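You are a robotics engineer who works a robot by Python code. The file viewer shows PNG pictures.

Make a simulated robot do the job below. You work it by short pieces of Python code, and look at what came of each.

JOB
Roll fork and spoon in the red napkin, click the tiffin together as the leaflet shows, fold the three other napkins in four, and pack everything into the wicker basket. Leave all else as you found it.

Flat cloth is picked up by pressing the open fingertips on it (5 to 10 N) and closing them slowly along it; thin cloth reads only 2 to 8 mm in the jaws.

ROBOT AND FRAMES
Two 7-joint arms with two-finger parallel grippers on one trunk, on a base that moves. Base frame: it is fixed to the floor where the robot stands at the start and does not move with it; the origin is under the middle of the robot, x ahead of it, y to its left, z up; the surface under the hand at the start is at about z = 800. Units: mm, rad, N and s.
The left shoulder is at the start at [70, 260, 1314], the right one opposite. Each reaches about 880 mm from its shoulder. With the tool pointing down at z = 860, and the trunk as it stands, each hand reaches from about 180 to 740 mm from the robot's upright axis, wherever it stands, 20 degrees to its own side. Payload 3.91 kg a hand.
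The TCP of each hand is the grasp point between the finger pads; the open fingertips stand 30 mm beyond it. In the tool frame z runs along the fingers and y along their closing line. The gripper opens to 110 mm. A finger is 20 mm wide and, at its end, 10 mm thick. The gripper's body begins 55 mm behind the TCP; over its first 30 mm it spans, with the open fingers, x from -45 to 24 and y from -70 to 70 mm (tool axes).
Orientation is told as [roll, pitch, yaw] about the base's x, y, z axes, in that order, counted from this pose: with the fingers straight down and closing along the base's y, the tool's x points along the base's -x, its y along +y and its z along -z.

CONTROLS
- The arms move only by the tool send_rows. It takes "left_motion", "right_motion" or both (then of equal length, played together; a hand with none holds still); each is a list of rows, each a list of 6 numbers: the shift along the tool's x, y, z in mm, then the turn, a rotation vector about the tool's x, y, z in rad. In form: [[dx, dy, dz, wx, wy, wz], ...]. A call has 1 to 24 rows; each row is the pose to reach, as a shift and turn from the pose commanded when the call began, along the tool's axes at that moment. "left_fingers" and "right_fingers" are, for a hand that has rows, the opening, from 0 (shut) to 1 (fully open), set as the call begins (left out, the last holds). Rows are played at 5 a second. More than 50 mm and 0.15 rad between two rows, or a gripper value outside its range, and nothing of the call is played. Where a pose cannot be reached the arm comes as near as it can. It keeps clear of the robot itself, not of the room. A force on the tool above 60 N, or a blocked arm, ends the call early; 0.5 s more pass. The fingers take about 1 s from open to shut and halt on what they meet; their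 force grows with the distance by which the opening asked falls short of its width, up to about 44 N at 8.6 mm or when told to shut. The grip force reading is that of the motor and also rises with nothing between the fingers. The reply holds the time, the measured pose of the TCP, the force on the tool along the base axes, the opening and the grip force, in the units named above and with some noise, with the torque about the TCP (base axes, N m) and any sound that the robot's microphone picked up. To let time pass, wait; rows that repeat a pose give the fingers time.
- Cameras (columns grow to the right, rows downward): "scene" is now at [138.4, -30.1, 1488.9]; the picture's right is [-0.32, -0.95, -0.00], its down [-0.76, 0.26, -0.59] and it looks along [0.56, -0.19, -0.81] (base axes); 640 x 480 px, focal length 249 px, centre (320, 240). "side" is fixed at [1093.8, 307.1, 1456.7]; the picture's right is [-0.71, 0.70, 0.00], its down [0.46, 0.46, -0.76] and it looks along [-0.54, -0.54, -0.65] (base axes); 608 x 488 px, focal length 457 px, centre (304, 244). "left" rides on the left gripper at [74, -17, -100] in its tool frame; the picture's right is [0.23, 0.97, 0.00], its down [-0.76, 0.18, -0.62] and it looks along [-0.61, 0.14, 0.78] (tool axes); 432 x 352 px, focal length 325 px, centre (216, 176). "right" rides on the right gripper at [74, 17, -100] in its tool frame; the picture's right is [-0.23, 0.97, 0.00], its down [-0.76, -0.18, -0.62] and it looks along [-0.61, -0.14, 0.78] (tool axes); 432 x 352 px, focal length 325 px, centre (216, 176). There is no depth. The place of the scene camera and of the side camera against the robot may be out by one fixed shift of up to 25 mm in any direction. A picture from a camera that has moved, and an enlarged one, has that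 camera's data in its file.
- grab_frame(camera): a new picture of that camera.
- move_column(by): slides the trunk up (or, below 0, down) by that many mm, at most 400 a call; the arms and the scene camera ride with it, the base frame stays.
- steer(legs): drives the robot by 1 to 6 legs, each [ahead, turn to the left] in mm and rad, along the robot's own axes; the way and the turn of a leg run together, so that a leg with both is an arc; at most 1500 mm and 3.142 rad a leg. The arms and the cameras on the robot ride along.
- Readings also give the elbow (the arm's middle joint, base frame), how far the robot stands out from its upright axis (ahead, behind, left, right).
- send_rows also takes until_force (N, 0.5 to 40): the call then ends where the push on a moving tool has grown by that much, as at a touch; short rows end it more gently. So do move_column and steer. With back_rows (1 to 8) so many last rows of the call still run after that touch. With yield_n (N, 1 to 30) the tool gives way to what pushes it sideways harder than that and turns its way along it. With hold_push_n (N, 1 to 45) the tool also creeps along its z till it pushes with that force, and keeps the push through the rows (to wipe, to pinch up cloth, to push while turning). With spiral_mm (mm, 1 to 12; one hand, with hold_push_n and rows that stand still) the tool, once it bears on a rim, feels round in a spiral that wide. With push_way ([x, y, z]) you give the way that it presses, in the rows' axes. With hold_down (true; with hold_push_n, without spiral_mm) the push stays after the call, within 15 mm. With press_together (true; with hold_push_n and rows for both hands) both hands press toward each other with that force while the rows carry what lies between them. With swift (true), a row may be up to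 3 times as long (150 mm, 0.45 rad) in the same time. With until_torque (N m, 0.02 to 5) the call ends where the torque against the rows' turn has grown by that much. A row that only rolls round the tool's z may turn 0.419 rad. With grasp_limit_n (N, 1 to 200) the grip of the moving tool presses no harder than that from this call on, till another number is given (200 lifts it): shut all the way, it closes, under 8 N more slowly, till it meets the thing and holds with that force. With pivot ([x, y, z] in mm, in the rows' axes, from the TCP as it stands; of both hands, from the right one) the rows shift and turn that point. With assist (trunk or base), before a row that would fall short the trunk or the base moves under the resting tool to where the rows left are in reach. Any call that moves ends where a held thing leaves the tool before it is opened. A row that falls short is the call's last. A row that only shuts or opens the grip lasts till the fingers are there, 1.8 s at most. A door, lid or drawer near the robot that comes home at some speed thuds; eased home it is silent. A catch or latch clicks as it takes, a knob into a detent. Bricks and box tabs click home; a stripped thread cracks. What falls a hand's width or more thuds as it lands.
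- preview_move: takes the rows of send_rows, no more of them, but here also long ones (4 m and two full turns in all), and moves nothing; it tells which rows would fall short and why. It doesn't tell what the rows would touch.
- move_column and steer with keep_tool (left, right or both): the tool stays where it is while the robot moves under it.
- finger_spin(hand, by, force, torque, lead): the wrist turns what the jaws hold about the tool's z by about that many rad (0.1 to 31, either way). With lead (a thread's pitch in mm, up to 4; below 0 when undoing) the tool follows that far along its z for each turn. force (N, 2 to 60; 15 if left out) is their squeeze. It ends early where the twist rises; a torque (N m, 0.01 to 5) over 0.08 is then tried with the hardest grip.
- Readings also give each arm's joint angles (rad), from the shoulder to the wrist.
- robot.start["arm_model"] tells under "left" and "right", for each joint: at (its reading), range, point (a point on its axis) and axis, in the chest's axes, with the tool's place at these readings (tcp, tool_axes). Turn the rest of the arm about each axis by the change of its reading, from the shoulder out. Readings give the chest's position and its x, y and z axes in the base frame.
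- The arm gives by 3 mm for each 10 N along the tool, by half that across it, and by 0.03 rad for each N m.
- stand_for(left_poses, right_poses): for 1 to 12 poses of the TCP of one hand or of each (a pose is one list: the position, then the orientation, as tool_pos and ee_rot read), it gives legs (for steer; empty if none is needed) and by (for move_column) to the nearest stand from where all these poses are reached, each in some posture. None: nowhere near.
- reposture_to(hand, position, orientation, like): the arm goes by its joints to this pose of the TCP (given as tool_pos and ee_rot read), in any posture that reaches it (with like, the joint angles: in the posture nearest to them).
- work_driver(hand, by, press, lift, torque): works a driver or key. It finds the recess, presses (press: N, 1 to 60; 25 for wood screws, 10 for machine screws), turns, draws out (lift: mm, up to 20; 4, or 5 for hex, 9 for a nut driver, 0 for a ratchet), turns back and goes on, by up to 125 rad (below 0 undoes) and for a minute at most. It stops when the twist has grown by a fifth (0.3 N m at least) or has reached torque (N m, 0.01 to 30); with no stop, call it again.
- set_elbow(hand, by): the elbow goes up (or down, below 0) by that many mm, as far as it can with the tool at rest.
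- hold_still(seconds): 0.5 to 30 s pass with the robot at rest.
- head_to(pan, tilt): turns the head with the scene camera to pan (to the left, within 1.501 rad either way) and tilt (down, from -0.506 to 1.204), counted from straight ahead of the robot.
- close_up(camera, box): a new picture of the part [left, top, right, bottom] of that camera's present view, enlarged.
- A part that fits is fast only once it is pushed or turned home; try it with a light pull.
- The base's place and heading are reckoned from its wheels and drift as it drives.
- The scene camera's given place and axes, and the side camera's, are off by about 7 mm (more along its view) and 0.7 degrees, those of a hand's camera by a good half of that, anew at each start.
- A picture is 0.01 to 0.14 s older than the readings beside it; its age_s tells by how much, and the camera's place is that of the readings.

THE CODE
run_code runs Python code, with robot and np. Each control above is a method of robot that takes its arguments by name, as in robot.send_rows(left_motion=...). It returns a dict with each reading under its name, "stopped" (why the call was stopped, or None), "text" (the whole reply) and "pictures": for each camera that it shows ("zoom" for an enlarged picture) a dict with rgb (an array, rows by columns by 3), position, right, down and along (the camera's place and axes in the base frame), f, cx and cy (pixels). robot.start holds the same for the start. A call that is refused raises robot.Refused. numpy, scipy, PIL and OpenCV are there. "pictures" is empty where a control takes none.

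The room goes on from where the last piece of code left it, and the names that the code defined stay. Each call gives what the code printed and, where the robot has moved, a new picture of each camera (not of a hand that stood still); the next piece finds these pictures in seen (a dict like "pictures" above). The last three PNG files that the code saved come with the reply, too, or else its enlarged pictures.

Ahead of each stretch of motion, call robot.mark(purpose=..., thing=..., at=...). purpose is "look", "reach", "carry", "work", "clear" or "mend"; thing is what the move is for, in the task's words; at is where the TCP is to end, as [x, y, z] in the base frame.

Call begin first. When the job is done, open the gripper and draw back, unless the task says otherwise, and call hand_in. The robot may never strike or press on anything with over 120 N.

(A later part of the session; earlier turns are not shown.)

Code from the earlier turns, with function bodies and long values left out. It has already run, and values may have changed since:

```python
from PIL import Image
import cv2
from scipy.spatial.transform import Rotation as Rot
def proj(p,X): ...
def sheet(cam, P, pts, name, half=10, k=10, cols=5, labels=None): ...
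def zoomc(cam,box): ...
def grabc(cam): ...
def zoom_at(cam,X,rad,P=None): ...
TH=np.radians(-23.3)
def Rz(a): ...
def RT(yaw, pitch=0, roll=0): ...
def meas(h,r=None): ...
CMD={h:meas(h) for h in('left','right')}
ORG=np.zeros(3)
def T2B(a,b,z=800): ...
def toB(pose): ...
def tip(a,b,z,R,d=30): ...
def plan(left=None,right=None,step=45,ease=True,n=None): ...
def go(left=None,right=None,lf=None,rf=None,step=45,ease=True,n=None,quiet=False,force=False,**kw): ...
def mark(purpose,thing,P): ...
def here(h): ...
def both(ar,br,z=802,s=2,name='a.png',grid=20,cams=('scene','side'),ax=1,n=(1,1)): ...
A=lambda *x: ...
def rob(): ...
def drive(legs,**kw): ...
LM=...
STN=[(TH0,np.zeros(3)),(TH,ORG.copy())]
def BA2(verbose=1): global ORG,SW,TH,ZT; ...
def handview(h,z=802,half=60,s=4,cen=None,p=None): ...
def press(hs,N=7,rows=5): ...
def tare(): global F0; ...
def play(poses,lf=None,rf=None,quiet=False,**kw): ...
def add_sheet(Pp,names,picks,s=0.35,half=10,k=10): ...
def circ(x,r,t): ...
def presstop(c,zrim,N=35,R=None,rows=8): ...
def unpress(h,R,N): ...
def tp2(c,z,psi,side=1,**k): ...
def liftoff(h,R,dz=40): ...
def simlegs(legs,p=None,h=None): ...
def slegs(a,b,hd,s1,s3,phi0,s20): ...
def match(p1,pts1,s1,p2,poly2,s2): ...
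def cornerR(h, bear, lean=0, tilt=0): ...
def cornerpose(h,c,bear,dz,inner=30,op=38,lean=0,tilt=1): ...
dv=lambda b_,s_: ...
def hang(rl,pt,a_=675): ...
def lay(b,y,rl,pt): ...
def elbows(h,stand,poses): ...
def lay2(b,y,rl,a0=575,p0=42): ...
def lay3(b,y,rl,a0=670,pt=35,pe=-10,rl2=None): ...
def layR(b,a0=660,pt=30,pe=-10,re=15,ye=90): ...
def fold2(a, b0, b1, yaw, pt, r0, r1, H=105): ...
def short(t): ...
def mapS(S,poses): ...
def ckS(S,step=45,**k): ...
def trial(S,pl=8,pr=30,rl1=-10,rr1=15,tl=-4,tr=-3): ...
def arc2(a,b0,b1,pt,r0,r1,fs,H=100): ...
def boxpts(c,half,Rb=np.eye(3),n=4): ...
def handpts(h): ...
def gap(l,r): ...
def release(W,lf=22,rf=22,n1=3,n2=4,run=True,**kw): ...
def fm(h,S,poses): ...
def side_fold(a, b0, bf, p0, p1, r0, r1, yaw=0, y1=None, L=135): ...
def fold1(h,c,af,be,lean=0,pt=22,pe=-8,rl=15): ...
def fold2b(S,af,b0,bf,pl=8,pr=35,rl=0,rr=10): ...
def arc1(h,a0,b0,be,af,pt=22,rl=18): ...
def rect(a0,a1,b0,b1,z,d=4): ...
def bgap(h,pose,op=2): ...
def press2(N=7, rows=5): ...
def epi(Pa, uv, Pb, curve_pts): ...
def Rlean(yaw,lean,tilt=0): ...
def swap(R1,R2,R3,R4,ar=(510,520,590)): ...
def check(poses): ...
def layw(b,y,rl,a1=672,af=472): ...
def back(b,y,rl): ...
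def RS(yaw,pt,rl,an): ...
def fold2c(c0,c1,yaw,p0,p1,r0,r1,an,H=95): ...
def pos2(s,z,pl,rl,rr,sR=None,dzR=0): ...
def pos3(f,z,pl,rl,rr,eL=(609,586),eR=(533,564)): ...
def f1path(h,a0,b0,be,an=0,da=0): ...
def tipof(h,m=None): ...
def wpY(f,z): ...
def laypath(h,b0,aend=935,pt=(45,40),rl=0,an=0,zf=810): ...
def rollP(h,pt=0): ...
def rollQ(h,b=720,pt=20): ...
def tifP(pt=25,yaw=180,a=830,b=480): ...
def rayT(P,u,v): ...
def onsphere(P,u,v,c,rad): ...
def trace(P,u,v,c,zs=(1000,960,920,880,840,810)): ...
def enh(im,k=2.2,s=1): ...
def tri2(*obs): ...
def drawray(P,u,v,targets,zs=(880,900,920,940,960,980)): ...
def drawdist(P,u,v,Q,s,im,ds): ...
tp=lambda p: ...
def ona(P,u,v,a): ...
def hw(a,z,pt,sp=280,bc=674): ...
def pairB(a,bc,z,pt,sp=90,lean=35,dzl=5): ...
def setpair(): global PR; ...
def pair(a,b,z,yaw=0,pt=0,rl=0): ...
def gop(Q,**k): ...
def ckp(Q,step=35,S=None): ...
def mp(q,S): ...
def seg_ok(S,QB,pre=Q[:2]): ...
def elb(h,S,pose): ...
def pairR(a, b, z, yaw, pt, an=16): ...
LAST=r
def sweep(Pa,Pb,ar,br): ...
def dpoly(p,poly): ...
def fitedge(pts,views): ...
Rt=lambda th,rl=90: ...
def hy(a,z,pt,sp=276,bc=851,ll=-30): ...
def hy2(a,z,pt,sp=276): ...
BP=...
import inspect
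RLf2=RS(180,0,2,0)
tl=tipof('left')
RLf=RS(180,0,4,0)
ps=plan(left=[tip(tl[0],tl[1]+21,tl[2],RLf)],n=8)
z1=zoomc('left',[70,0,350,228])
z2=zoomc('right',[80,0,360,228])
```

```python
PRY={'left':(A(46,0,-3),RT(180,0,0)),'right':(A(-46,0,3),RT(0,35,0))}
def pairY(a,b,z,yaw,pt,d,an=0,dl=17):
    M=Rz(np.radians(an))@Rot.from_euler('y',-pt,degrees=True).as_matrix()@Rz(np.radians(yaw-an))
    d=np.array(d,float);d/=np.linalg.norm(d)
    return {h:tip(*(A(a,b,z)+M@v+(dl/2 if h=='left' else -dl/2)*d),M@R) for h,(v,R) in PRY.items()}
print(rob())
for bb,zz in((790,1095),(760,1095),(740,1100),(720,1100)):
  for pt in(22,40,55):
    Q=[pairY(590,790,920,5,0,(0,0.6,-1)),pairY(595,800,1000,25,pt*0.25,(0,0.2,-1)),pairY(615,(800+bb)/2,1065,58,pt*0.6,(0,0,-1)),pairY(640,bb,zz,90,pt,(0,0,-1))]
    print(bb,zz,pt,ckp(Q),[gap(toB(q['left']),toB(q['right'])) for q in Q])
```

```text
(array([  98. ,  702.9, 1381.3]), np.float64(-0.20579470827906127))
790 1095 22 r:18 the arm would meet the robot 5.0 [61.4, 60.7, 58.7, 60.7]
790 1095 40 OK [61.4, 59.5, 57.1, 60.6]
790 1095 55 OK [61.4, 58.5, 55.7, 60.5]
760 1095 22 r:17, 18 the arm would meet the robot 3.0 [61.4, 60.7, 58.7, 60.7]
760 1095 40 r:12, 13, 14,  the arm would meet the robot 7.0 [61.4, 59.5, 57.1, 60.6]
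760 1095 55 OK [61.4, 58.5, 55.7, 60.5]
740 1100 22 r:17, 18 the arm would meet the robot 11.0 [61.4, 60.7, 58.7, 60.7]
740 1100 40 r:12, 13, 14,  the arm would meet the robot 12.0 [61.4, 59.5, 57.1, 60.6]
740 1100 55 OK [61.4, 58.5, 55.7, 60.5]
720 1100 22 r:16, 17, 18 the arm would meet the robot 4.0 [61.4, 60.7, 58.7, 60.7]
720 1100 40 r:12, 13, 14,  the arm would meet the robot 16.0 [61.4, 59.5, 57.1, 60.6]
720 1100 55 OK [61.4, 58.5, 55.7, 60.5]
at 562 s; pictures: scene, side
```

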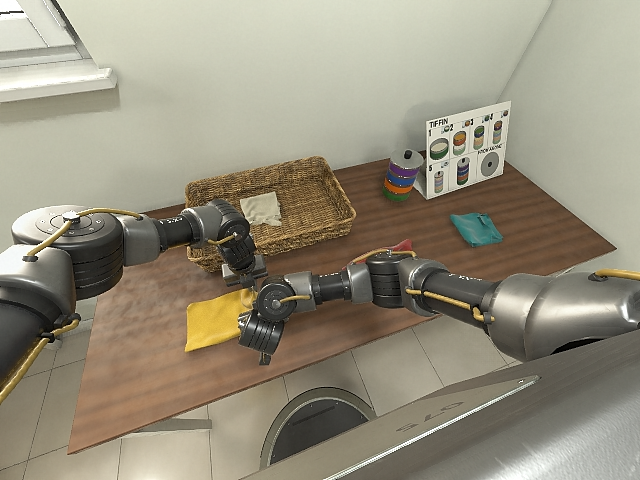

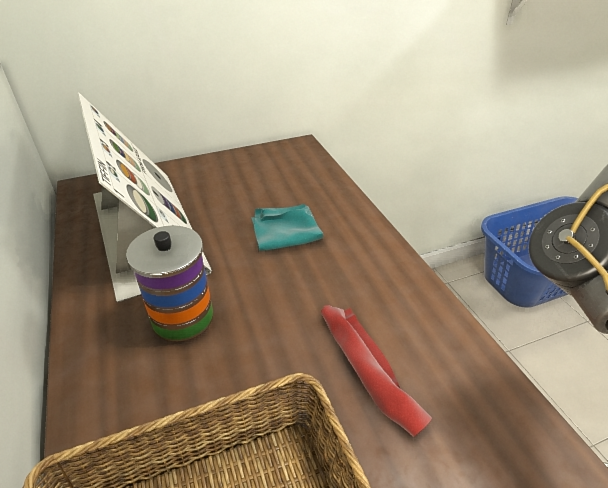

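```python
Snow=(98,702.9,-0.2,1381.3);SB=(262,717,10,1381.3)
BPd=[(0,0,-1),(-0.1,0,-1),(-0.2,0,-1),(-0.4,0,-1),(-0.6,0,-1),(-0.6,0,-1),(-0.4,0,-1),(0,0,-1),(0.4,0,-1),(1,0,-1),(1,0,-0.3),(1,0,0)]
QB=[pairY(a,829,z,90,pt,d) for (a,z,pt),d in zip(BP,BPd)]
print(BP)
print([ (bgap('left',q['left']),bgap('right',q['right'])) for q in QB])
print('now',elb('right',Snow,here('right')),elb('left',Snow,here('left')))
Q=[pairY(590,790,920,5,0,(0,0.6,-1)),pairY(595,795,1000,25,14,(0,0.2,-1)),pairY(615,770,1065,55,33,(0,0,-1)),pairY(645,735,1105,80,55,(0,0,-1))]
for q in Q: print(elb('right',Snow,q['right']),'|',elb('left',Snow,q['left']))
print()
for q in QB: print(elb('right',SB,q['right']),'|',elb('left',SB,q['left']))
```

```text
[(840, 1195, 22), (850, 1110, 22), (890, 1066, 24), (960, 1015, 30), (1030, 985, 42), (1072, 975, 52), (1056, 942, 50), (1028, 914, 44), (995, 890, 37), (958, 860, 28), (930, 826, 18), (893, 829, 14)]
[(272, 301), (188, 226), (145, 201), (96, 171), (68, 103), (58, 68), (32, 55), (21, 63), (18, 92), (16, 97), (13, 78), (15, 50)]
now [([152, -156, -356], [357, -195, -240]), ([386, -152, -180], [391, -103, -127])] [([257, 180, -320], [283, 133, -287]), ([243, 190, -330], [311, 198, -286]), ([386, 249, -210], [438, 194, -62])]
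[([260, -194, -322], [326, -187, -271]), ([402, -111, -108], [402, -99, -87])] | [([252, 197, -327], [261, 152, -309]), ([421, 296, -138], [448, 228, 4])]
[([280, -224, -314], [395, -216, -191]), ([117, -117, -348], [95, -100, -343])] | [([434, 344, -64], [437, 247, 97])]
[([121, -223, -374], [445, -223, 41])] | [([230, 213, -341], [341, 355, -248]), ([445, 316, 19], [415, 208, 150])]
[([178, -232, -363], [436, -358, -2])] | [([246, 211, -333], [443, 304, -51]), ([423, 153, 88], [401, 113, 114])]

[([422, -389, -58], [374, -328, 216])] | [([438, 302, 80], [366, 209, 232])]
[([285, -148, -292], [271, -120, -289]), ([396, -375, -155], [414, -330, 144])] | [([447, 300, -3], [408, 208, 164])]
[([287, -121, -278], [316, -156, -270]), ([371, -334, -219], [431, -329, 96])] | [([315, 182, -279], [368, 201, -228]), ([441, 285, -75], [429, 203, 110])]
[([320, -189, -276], [444, -318, 28])] | [([330, 178, -263], [442, 191, 30])]
[([428, -140, -33], [430, -144, -30]), ([330, -207, -271], [445, -301, -39])] | [([348, 164, -239], [436, 175, -49])]
[([421, -144, -86], [430, -165, -75]), ([348, -215, -254], [438, -284, -87])] | [([372, 155, -204], [416, 154, -115])]
[([416, -144, -103], [425, -165, -93]), ([338, -215, -265], [433, -281, -107])] | [([368, 155, -210], [405, 150, -140])]
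[([416, -143, -102], [423, -158, -95]), ([321, -213, -281], [433, -285, -107])] | [([358, 158, -224], [405, 152, -141])]
[([417, -141, -99], [420, -150, -95]), ([303, -211, -296], [433, -289, -106])] | [([346, 161, -241], [409, 157, -135])]
[([413, -142, -110], [417, -150, -106]), ([290, -206, -304], [431, -289, -114])] | [([342, 162, -245], [403, 150, -145])]
[([295, -197, -299], [423, -278, -138]), ([399, -146, -150], [412, -170, -137])] | None
[([408, -141, -124], [413, -150, -119]), ([272, -198, -315], [427, -289, -124])] | [([326, 165, -264], [393, 164, -175]), ([386, 131, -165], [405, 151, -141])]
at 562 s; pictures: none, as the robot has not moved
```

```python
def mkQB(BP,b=829): return [pairY(a,b,z,90,pt,d) for (a,z,pt),d in zip(BP,BPd)]
for S in [(262,717,10,1381.3),(262,740,8,1381.3),(264,790,0,1381.3),(262,760,5,1381.3)]:
  for p0 in (22,45):
    B2=[(840,1180,p0),(850,1110,p0-5*(p0>30))]+[(890,1066,max(24,p0-10))]+BP[3:]
    print(S,p0,seg_ok(S,mkQB(B2),pre=Q))
```

```text
(262, 717, 10, 1381.3) 22 ..........ll
(262, 717, 10, 1381.3) 45 ..........ll
(262, 740, 8, 1381.3) 22 ..........ll
(262, 740, 8, 1381.3) 45 ..........ll
(264, 790, 0, 1381.3) 22 ............
(264, 790, 0, 1381.3) 45 ............
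(262, 760, 5, 1381.3) 22 ..........l.
(262, 760, 5, 1381.3) 45 ..........l.
at 562 s; pictures: scene, side
```

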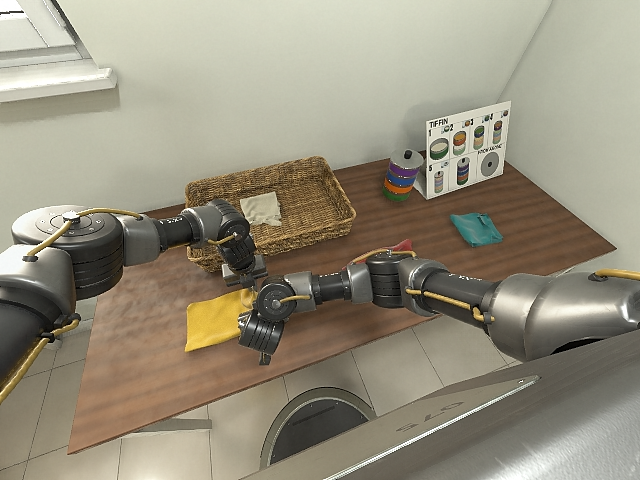

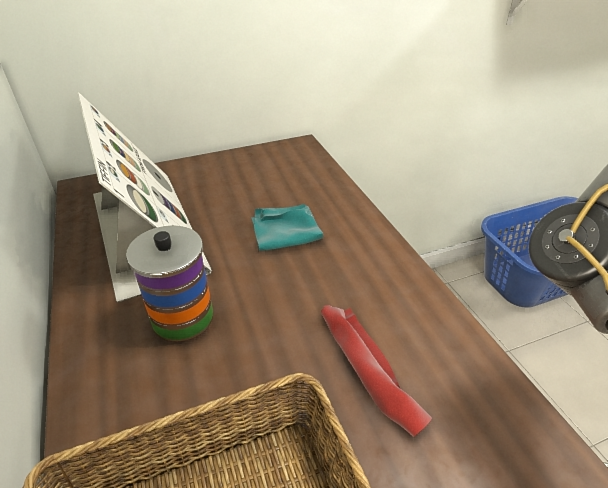

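```python
S=(262,717,10,1381.3)
for p1,p2,p3 in((28,18,14),(30,26,22),(34,32,28),(22,10,6),(16,4,0)):
    B2=[(840,1180,45),(850,1110,40),(890,1066,35)]+BP[3:9]+[(958,860,p1),(930,826,p2),(893,829,p3)]
    QB=mkQB(B2)
    print(p1,p2,p3,ckp(Q+[mp(q,S) for q in QB[:11]]),'|',ckp(Q+[mp(q,S) for q in QB]),[ (bgap('left',q['left']),bgap('right',q['right'])) for q in QB[-3:]],fm('left',S,[q['left'] for q in QB[-3:]]))
print(LAST['text'][:1500])
```

```text
28 18 14 l:24 joint 3 at its end (1 is at  24.0 | l:23 joint 3 at its end (1 is at  18.0 [(16, 97), (13, 78), (15, 50)] 706
30 26 22 OK | OK [(15, 93), (10, 61), (13, 34)] 889
34 32 28 OK | OK [(14, 85), (8, 51), (11, 21)] 889
22 10 6 l:22, 23, 24 joint 3 at its end (1 is at  7.0 | l:22, 23, 24 joint 3 at its end (1 is at  22.0 [(18, 110), (15, 92), (17, 60)] 200
16 4 0 l:22, 23, 24 joint 3 at its end (1 is at  15.0 | l:21, 22, 23,  joint 3 at its end (1 is at  9.0 [(20, 101), (16, 99), (17, 68)] 000
time: 562.2
left_tool_pos: [854.9, 441.0, 874.4]
left_ee_rot: [-0.024, -0.009, 2.695]
left_contact_force: [-0.2, 0.5, -0.2]
left_ft_torque: [-0.07, -0.03, 0.02]
left_opening: 3.0
left_grip_force: 22.3
left_joint angles: [1.293, 0.002, -2.051, 1.103, -1.049, -0.045, -0.412]
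left_elbow: [838.0, 632.0, 1264.0]
right_tool_pos: [761.1, 463.0, 876.9]
right_ee_rot: [0.0, -0.606, -0.442]
right_contact_force: [0.2, 0.6, -0.5]
right_ft_torque: [-0.1, -0.02, -0.08]
right_opening: 1.8
right_grip_force: 24.3
right_joint angles: [0.717, 0.0, -1.475, 1.494, -1.007, -1.44, 2.473]
right_elbow: [540.0, 263.0, 1098.0]
left joints allow a turn about the tool's z of: [2.793, -3.84]
right joints allow a turn about the tool's z of: [2.793, -6.283]
trunk travel left (down, up): [-892.0, 48.0]
robot x, y, heading: [350.4, 610.7, -0.446]
stands out: [630.0, 280.0, 330.0, 320.0]
chest position: [350.0, 608.4, 1381.3]
chest axes: [[0.9015, -0.4328, -0.0001], [0.4328, 0.9015, -0.0002], [0.0002, 0.0002, 1.0]]
head pan, tilt: [-0.326, 0.939]
at 562 s; pictures: scene, side
```

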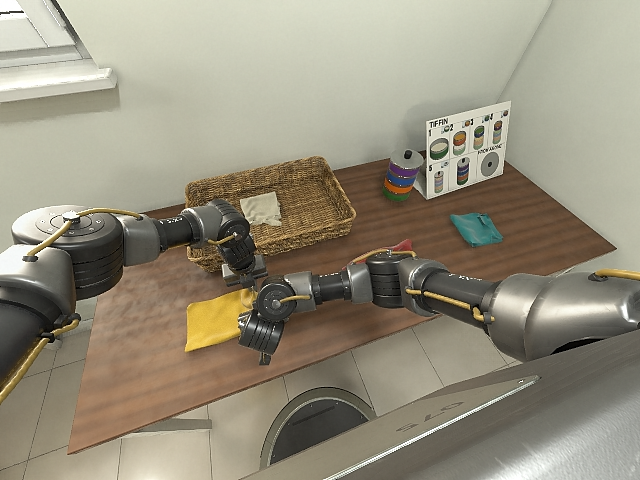

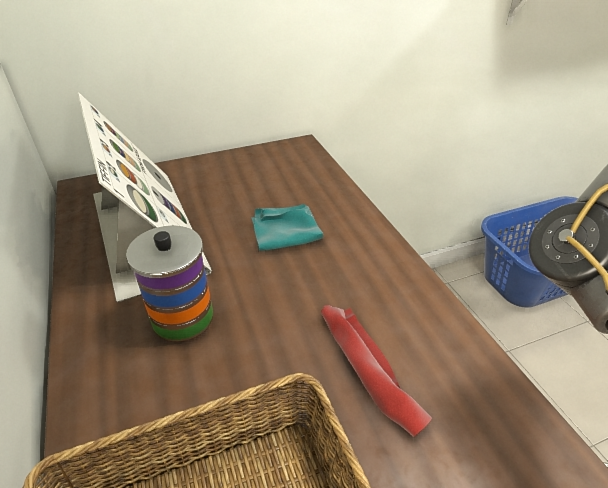

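```python
PRY={'left':(A(46,0,-3),RT(180,7,0)),'right':(A(-46,0,3),RT(0,35,0))}
Q=[pairY(590,790,920,5,0,(0,0.6,-1)),pairY(595,795,1000,25,14,(0,0.2,-1)),pairY(615,770,1065,55,33,(0,0,-1)),pairY(645,735,1105,80,55,(0,0,-1))]
print([gap(toB(q['left']),toB(q['right'])) for q in Q])
for S in [(250,716,10,1381.3),(252,713,8,1381.3),(252,710,5,1381.3)]:
  for p1,p2,p3 in((28,18,14),(30,25,20)):
    B2=[(840,1180,45),(850,1110,40),(890,1066,35)]+BP[3:9]+[(958,860,p1),(930,826,p2),(893,829,p3)]
    QB=mkQB(B2)
    print(S,p1,p2,p3,seg_ok(S,QB,pre=Q),[ (bgap('left',q['left']),bgap('right',q['right'])) for q in QB[-3:]],fm('left',S,[q['left'] for q in QB]),fm('right',S,[q['right'] for q in QB]))
```

```text
[45.7, 42.6, 39.8, 43.2]
(250, 716, 10, 1381.3) 28 18 14 .....lllllll [(21, 97), (16, 78), (17, 50)] 358980000003 233789999998
(250, 716, 10, 1381.3) 30 25 20 .....lllllll [(21, 93), (15, 63), (17, 38)] 358980000207 233789999898
(252, 713, 8, 1381.3) 28 18 14 .....ll..lll [(21, 97), (16, 78), (17, 50)] 357984146505 334789998898
(252, 713, 8, 1381.3) 30 25 20 .....ll..lll [(21, 93), (15, 63), (17, 38)] 357984146559 334789998888
(252, 710, 5, 1381.3) 28 18 14 ..........ll [(21, 97), (16, 78), (17, 50)] 246999889849 335789998878
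(252, 710, 5, 1381.3) 30 25 20 ............ [(21, 93), (15, 63), (17, 38)] 246999889999 335789998887
at 562 s; pictures: scene, side
```

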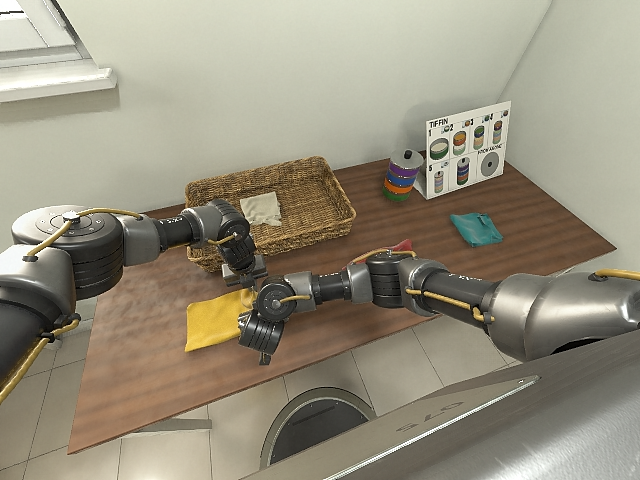

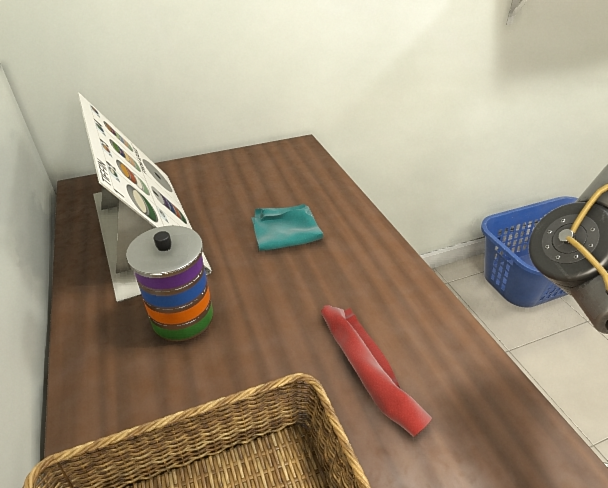

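```python
for S in [(260,708,3,1381.3),(260,702,-0.2,1381.3)]:
  for p1,p2,p3 in((28,18,14),(30,25,20)):
    B2=[(840,1180,45),(850,1110,40),(890,1066,35)]+BP[3:9]+[(958,860,p1),(930,826,p2),(893,829,p3)]
    QB=mkQB(B2)
    print(S,p1,p2,p3,seg_ok(S,QB,pre=Q),fm('left',S,[q['left'] for q in QB]),fm('right',S,[q['right'] for q in QB]))
```

```text
(260, 708, 3, 1381.3) 28 18 14 ............ 136999999979 335787698868
(260, 708, 3, 1381.3) 30 25 20 ............ 136999999999 335787698887
(260, 702, -0.2, 1381.3) 28 18 14 .....rrrrrrr 135999999999 335780007807
(260, 702, -0.2, 1381.3) 30 25 20 .....rrrrrrr 135999999999 335780007867
at 562 s; pictures: scene, side
```

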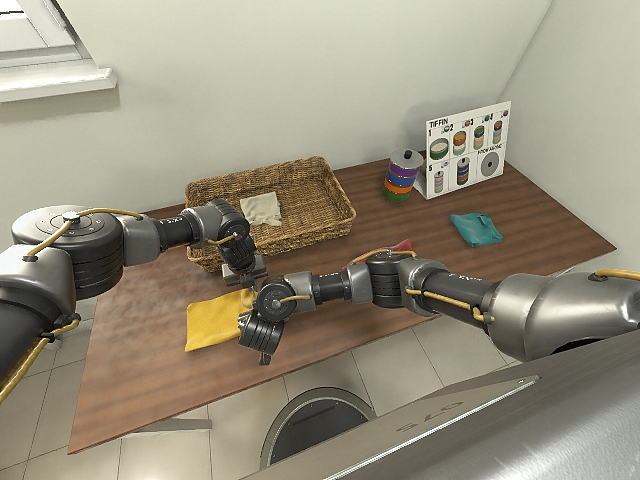

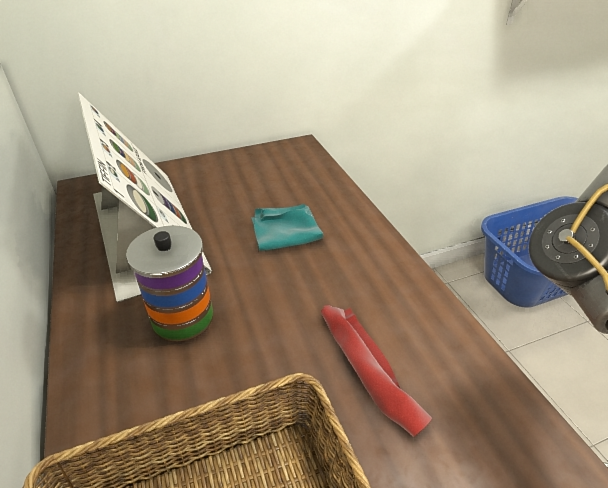

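```python
SB=(260,709,4.5,1381.3)
B2=[(840,1180,45),(850,1110,40),(890,1066,35)]+BP[3:9]+[(958,860,29),(930,826,22),(893,829,17)]
QB=mkQB(B2)
Q=[pairY(590,790,920,5,0,(0,0.6,-1)),pairY(595,800,1000,25,14,(0,0.2,-1)),pairY(615,790,1065,55,33,(0,0,-1)),pairY(648,780,1120,78,48,(0,0,-1))]
print(seg_ok(SB,QB,pre=Q))
QQ=Q+[mp(QB[0],SB)]
t=ckp(QQ);print(t)
if t=='OK':
    mark('carry','yellow napkin',QQ[-1]['left'][0])
    r=gop(QQ,step=32)
    zs=zoom_at('scene',T2B(680,780,1060),190);Image.fromarray(zs['rgb']).resize((1280,960)).save('a.png')
```

```text
............
OK
left T [ 672.1  815.2 1190.7] zdir [0.71, 0.07, -0.7] open 3.0 grip 22.2 F [ 0.8 -2.1  1.9] q [2.05, 0.09, -2.19, 2.04, -1.2, -0.54, 1.91] elb [ 514.  968. 1539.]
right T [ 661.6  712.7 1208.4] zdir [0.63, 0.52, -0.58] open 1.8 grip 24.1 F [ 0.   2.5 -0.8] q [1.99, 0.23, -2.2, 2.03, -0.37, -0.65, 1.39] elb [ 516.  380. 1516.]
t 567.1 chest z 1381.7 stopped None ["left joints allow a turn about the tool's z of: [4.887, -1.047]", "right joints allow a turn about the tool's z of: [1.745, -4.538]"]
at 568 s; pictures: scene, right, left, side, a.png
```

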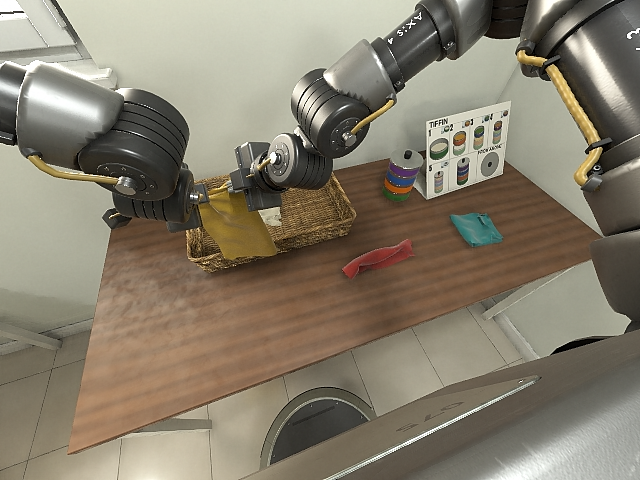

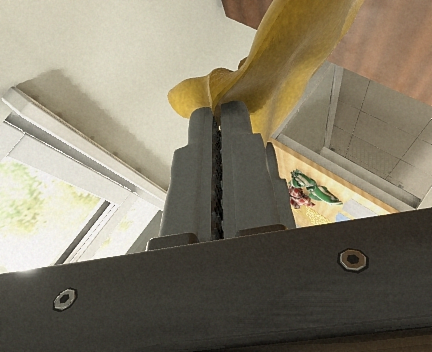

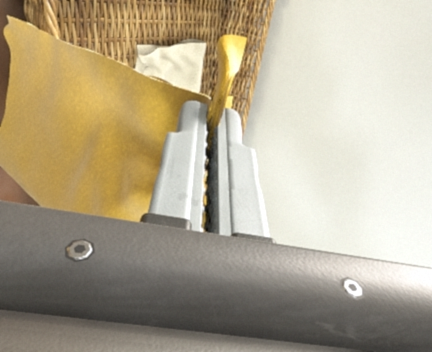

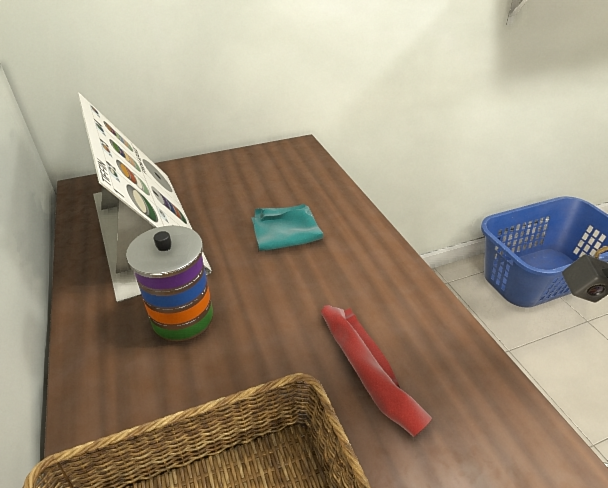

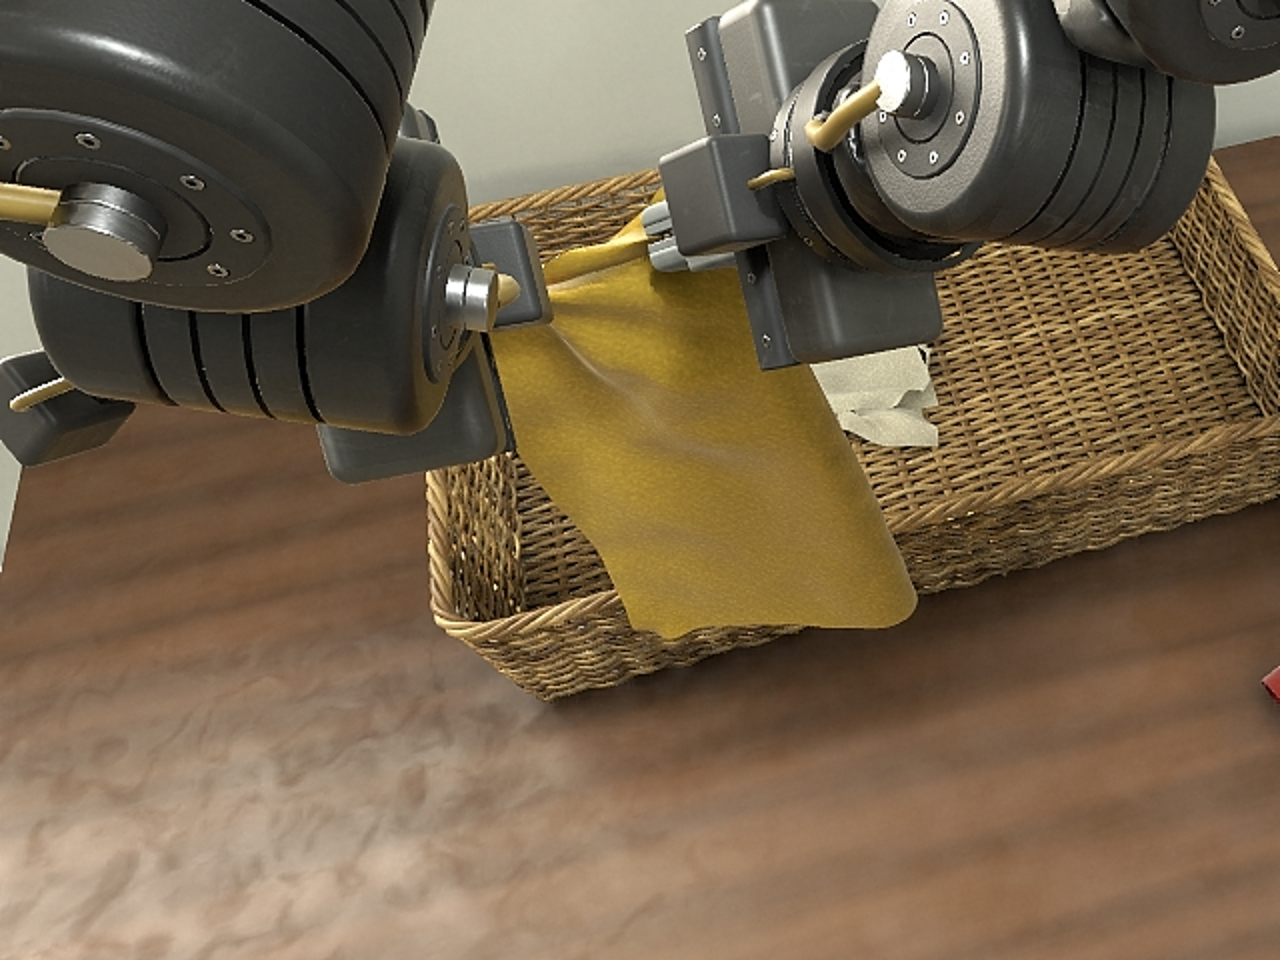

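```python
L=grabc('left');R_=grabc('right')
zl=zoomc('left',[0,0,140,114]);Image.fromarray(zl['rgb']).resize((864,704)).save('a.png')
print(tipof('left'),tipof('right'))
print(tri2((L,9,18),(zs,635/2,630/2)),tri2((L,9,18),(zs,672/2,638/2)))
for u,v in((635,630),(672,638),(900,626),(917,600)): print([ona(zs,u/2,v/2,a) for a in (680,700)])
```

```text
[ 693.4  817.3 1169.6] [ 680.4  728.4 1191.1]
(array([690.1, 814.5, 939.2]), [2.9, 2.9]) (array([703.3, 804.9, 901.9]), [0.8, 0.8])
[array([680., 814., 949.]), array([700., 820., 922.])]
[array([680., 800., 934.]), array([700., 805., 905.])]
[array([680., 684., 884.]), array([700., 683., 854.])]
[array([680., 671., 905.]), array([700., 670., 875.])]
at 569 s; pictures: a.png
```

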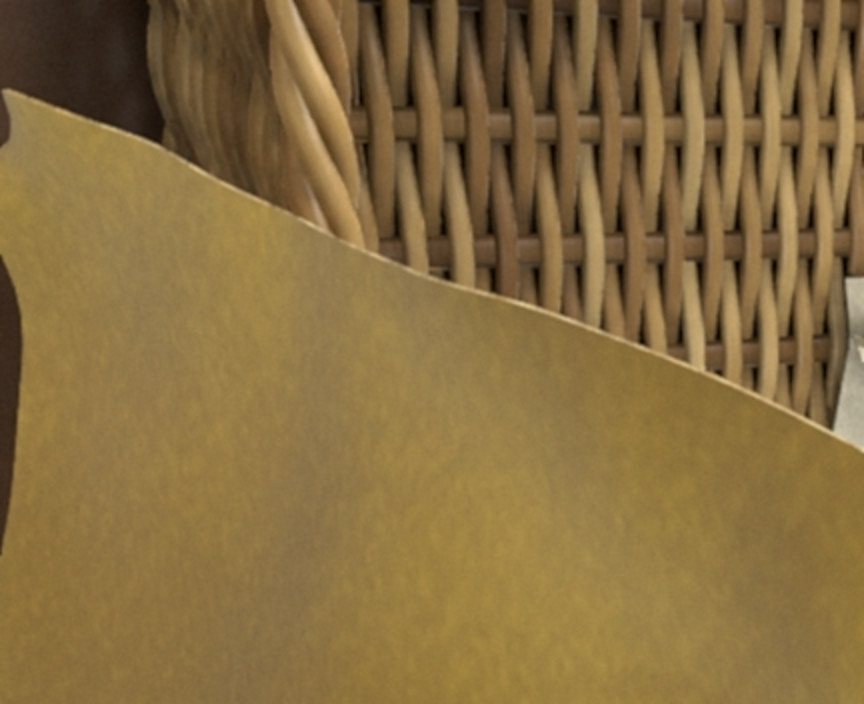

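```python
mark('carry','yellow napkin',QB[0]['left'][0])
r=drive([[162,float(np.radians(4.7))]])
STN.append((TH,ORG.copy()));CUR=len(STN)-1; Psc=grabc('scene'); names=['leaf','leafTL','leafTR','tFL']
sheet('scene',Psc,[proj(Psc,T2B(*LM[n])) for n in names],'b.png',labels=names,cols=4)
zs=zoom_at('scene',T2B(880,800,950),220);Image.fromarray(zs['rgb']).resize((1280,960)).save('a.png')
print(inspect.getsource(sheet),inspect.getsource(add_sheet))
```

```text
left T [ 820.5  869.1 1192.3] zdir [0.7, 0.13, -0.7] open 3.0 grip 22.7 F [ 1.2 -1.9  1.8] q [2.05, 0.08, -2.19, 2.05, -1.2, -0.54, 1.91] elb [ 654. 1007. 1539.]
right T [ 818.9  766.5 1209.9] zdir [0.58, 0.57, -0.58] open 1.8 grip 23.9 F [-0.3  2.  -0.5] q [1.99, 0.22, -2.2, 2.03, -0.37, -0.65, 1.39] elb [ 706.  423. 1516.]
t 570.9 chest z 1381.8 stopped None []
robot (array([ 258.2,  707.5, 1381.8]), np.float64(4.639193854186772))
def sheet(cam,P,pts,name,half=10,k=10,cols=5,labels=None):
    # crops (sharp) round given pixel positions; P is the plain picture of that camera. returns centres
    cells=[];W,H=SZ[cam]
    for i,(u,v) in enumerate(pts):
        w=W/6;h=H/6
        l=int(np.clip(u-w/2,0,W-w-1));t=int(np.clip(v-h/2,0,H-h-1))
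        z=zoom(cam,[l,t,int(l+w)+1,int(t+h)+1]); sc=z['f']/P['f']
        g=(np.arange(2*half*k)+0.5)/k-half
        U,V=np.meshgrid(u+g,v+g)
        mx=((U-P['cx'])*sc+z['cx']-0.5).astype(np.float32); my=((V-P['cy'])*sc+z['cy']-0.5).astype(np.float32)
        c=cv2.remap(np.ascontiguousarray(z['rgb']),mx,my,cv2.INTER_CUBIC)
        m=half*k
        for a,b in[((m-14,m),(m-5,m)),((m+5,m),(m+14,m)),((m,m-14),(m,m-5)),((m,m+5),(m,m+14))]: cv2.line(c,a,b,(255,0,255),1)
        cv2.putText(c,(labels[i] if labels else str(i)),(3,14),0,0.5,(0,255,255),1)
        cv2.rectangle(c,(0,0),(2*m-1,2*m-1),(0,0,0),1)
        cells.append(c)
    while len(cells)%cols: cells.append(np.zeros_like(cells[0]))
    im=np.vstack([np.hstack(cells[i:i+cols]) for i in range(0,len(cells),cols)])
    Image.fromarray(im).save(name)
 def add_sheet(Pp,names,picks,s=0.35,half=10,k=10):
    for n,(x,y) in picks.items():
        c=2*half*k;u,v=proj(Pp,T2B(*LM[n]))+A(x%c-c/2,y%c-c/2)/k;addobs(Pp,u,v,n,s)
at 574 s; pictures: scene, right, left, side, b.png, a.png
```

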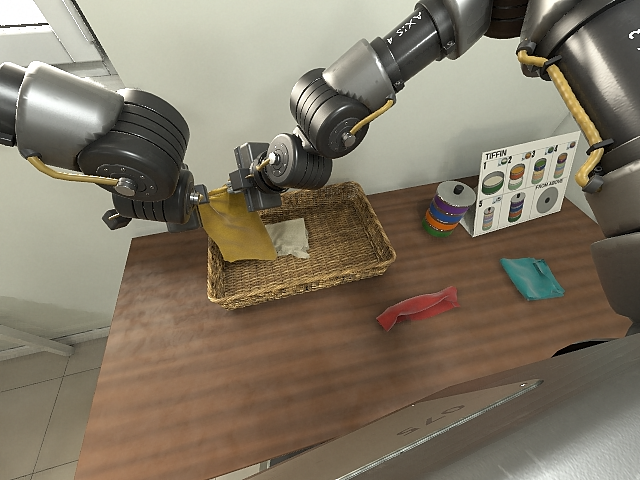

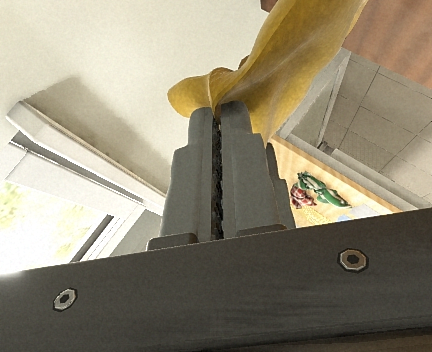

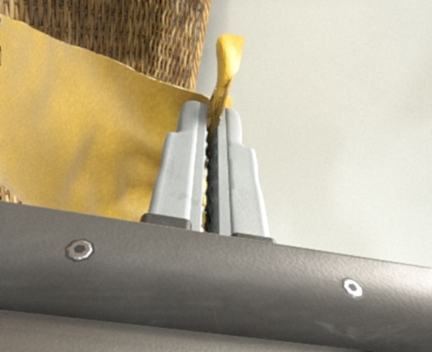

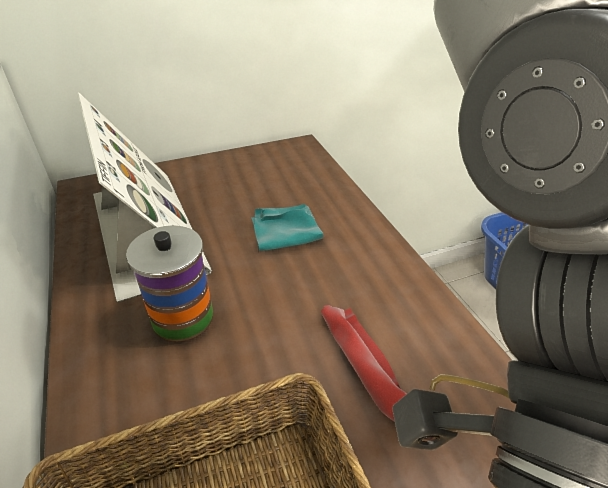

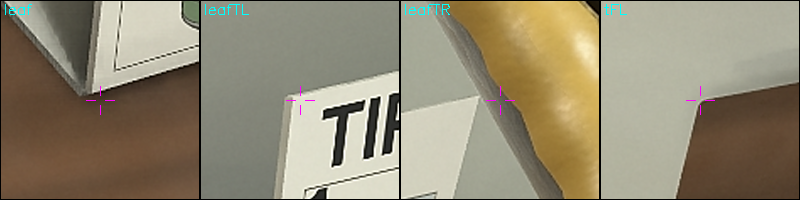

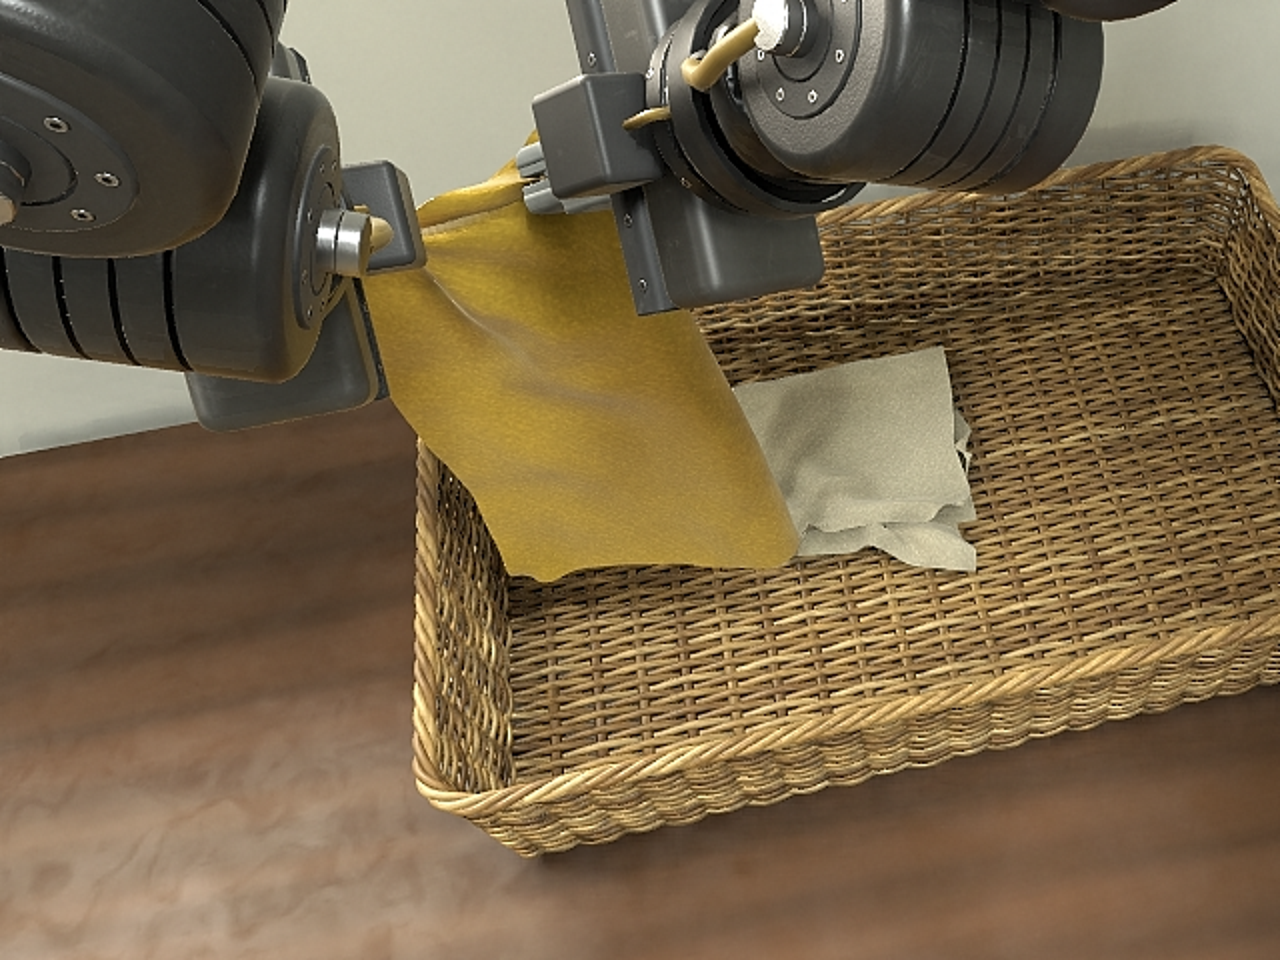

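```python
add_sheet(Psc,names,{'leaf':(91,95),'leafTL':(291,96),'leafTR':(480,95),'tFL':(699,101)});BA2(0)
print(rob(),tipof('left'),tipof('right'))
PRY={'left':(A(44.5,0,-3),RT(180,7,0)),'right':(A(-44.5,0,3),RT(0,35,0))}
B3=[(868,1095,38),(890,1046,34),(950,1002,34),(1015,965,44),(1058,945,52),(1056,920,50),(1036,900,45),(1008,882,38),(978,856,31),(955,826,24),(915,828,19)]
def mk3(B,b=832,yaw=90): return [pairY(a,b,z,yaw,pt,d,dl=11) for (a,z,pt),d in zip(B,BPd[1:])]
QB=mk3(B3)
print([ (bgap('left',q['left']),bgap('right',q['right'])) for q in QB])
print([ckp(QB[:i]) for i in range(1,len(QB)+1)])
```

```text
(array([ 256.8,  708. , 1381.8]), np.float64(4.4793701803872334)) [ 840.6  871.9 1171.3] [ 835.1  782.7 1192.6]
[(174, 198), (128, 164), (86, 159), (54, 98), (40, 53), (29, 40), (27, 51), (24, 76), (19, 102), (14, 92), (15, 64)]
['OK', 'OK', 'OK', 'OK', 'OK', 'r:12 the arm is stretched 9.0', 'r:12 the arm is stretched 11.0', 'r:12 the arm is stretched 9.0', 'OK', 'l:16 joint 3 at its end (1 is at  7.0', 'l:15 joint 3 at its end (1 is at  6.0 & r:11 the arm is stretched 4.0']
at 574 s; pictures: scene, side
```

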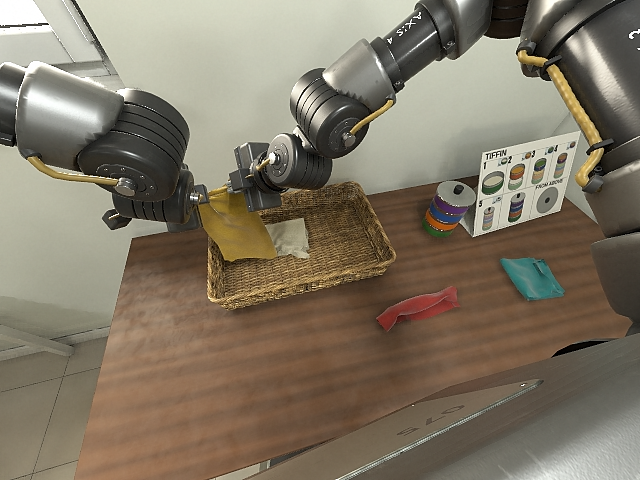

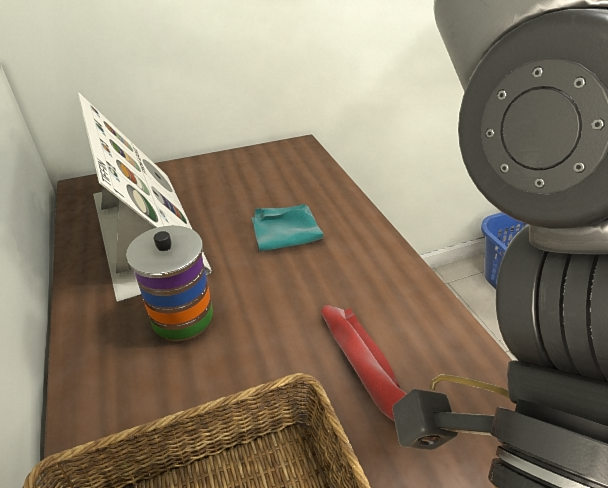

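```python
B3=[(868,1095,38),(890,1046,35),(950,1002,37),(1015,965,48),(1056,945,57),(1053,920,56),(1034,900,52),(1007,882,45),(978,856,38),(955,826,32),(915,828,26)]
QB=mk3(B3)
print([ (bgap('left',q['left']),bgap('right',q['right'])) for q in QB])
tt=[ckp(QB[:i],step=20) for i in range(1,len(QB)+1)];print(tt)
mark('carry','yellow napkin',QB[0]['left'][0])
r=gop([pairY(872,832,1075,90,37,(0,0,-1),dl=11)],step=28)
zs=zoom_at('scene',T2B(880,820,900),170);Image.fromarray(zs['rgb']).resize((1280,960)).save('a.png')
L=grabc('left');R_=grabc('right')
Image.fromarray(np.hstack([cv2.resize(L['rgb'],None,fx=2,fy=2,interpolation=cv2.INTER_CUBIC),cv2.resize(R_['rgb'],None,fx=2,fy=2,interpolation=cv2.INTER_CUBIC)])).save('b.png')
```

```text
[(174, 198), (127, 162), (86, 158), (53, 99), (35, 54), (27, 43), (24, 54), (23, 78), (19, 99), (12, 78), (15, 49)]
['OK', 'OK', 'OK', 'OK', 'OK', 'OK', 'OK', 'OK', 'OK', 'OK', 'OK']
left T [ 858.7  872.1 1088.6] zdir [0.59, 0.12, -0.8] open 3.0 grip 22.2 F [ 0.8 -0.5  1.7] q [1.79, 0.13, -2.19, 1.76, -1.05, -0.53, 1.57] elb [ 680. 1028. 1447.]
right T [ 858.3  770.3 1100.9] zdir [0.49, 0.57, -0.66] open 1.8 grip 23.9 F [-0.6  1.3  0.1] q [1.68, 0.26, -2.14, 1.76, -0.3, -0.5, 1.15] elb [ 727.  413. 1404.]
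t 575.7 chest z 1381.9 stopped None ["left joints allow a turn about the tool's z of: [4.712, -1.571]", "right joints allow a turn about the tool's z of: [2.967, -4.363]"]
at 577 s; pictures: scene, right, left, side, a.png, b.png
```

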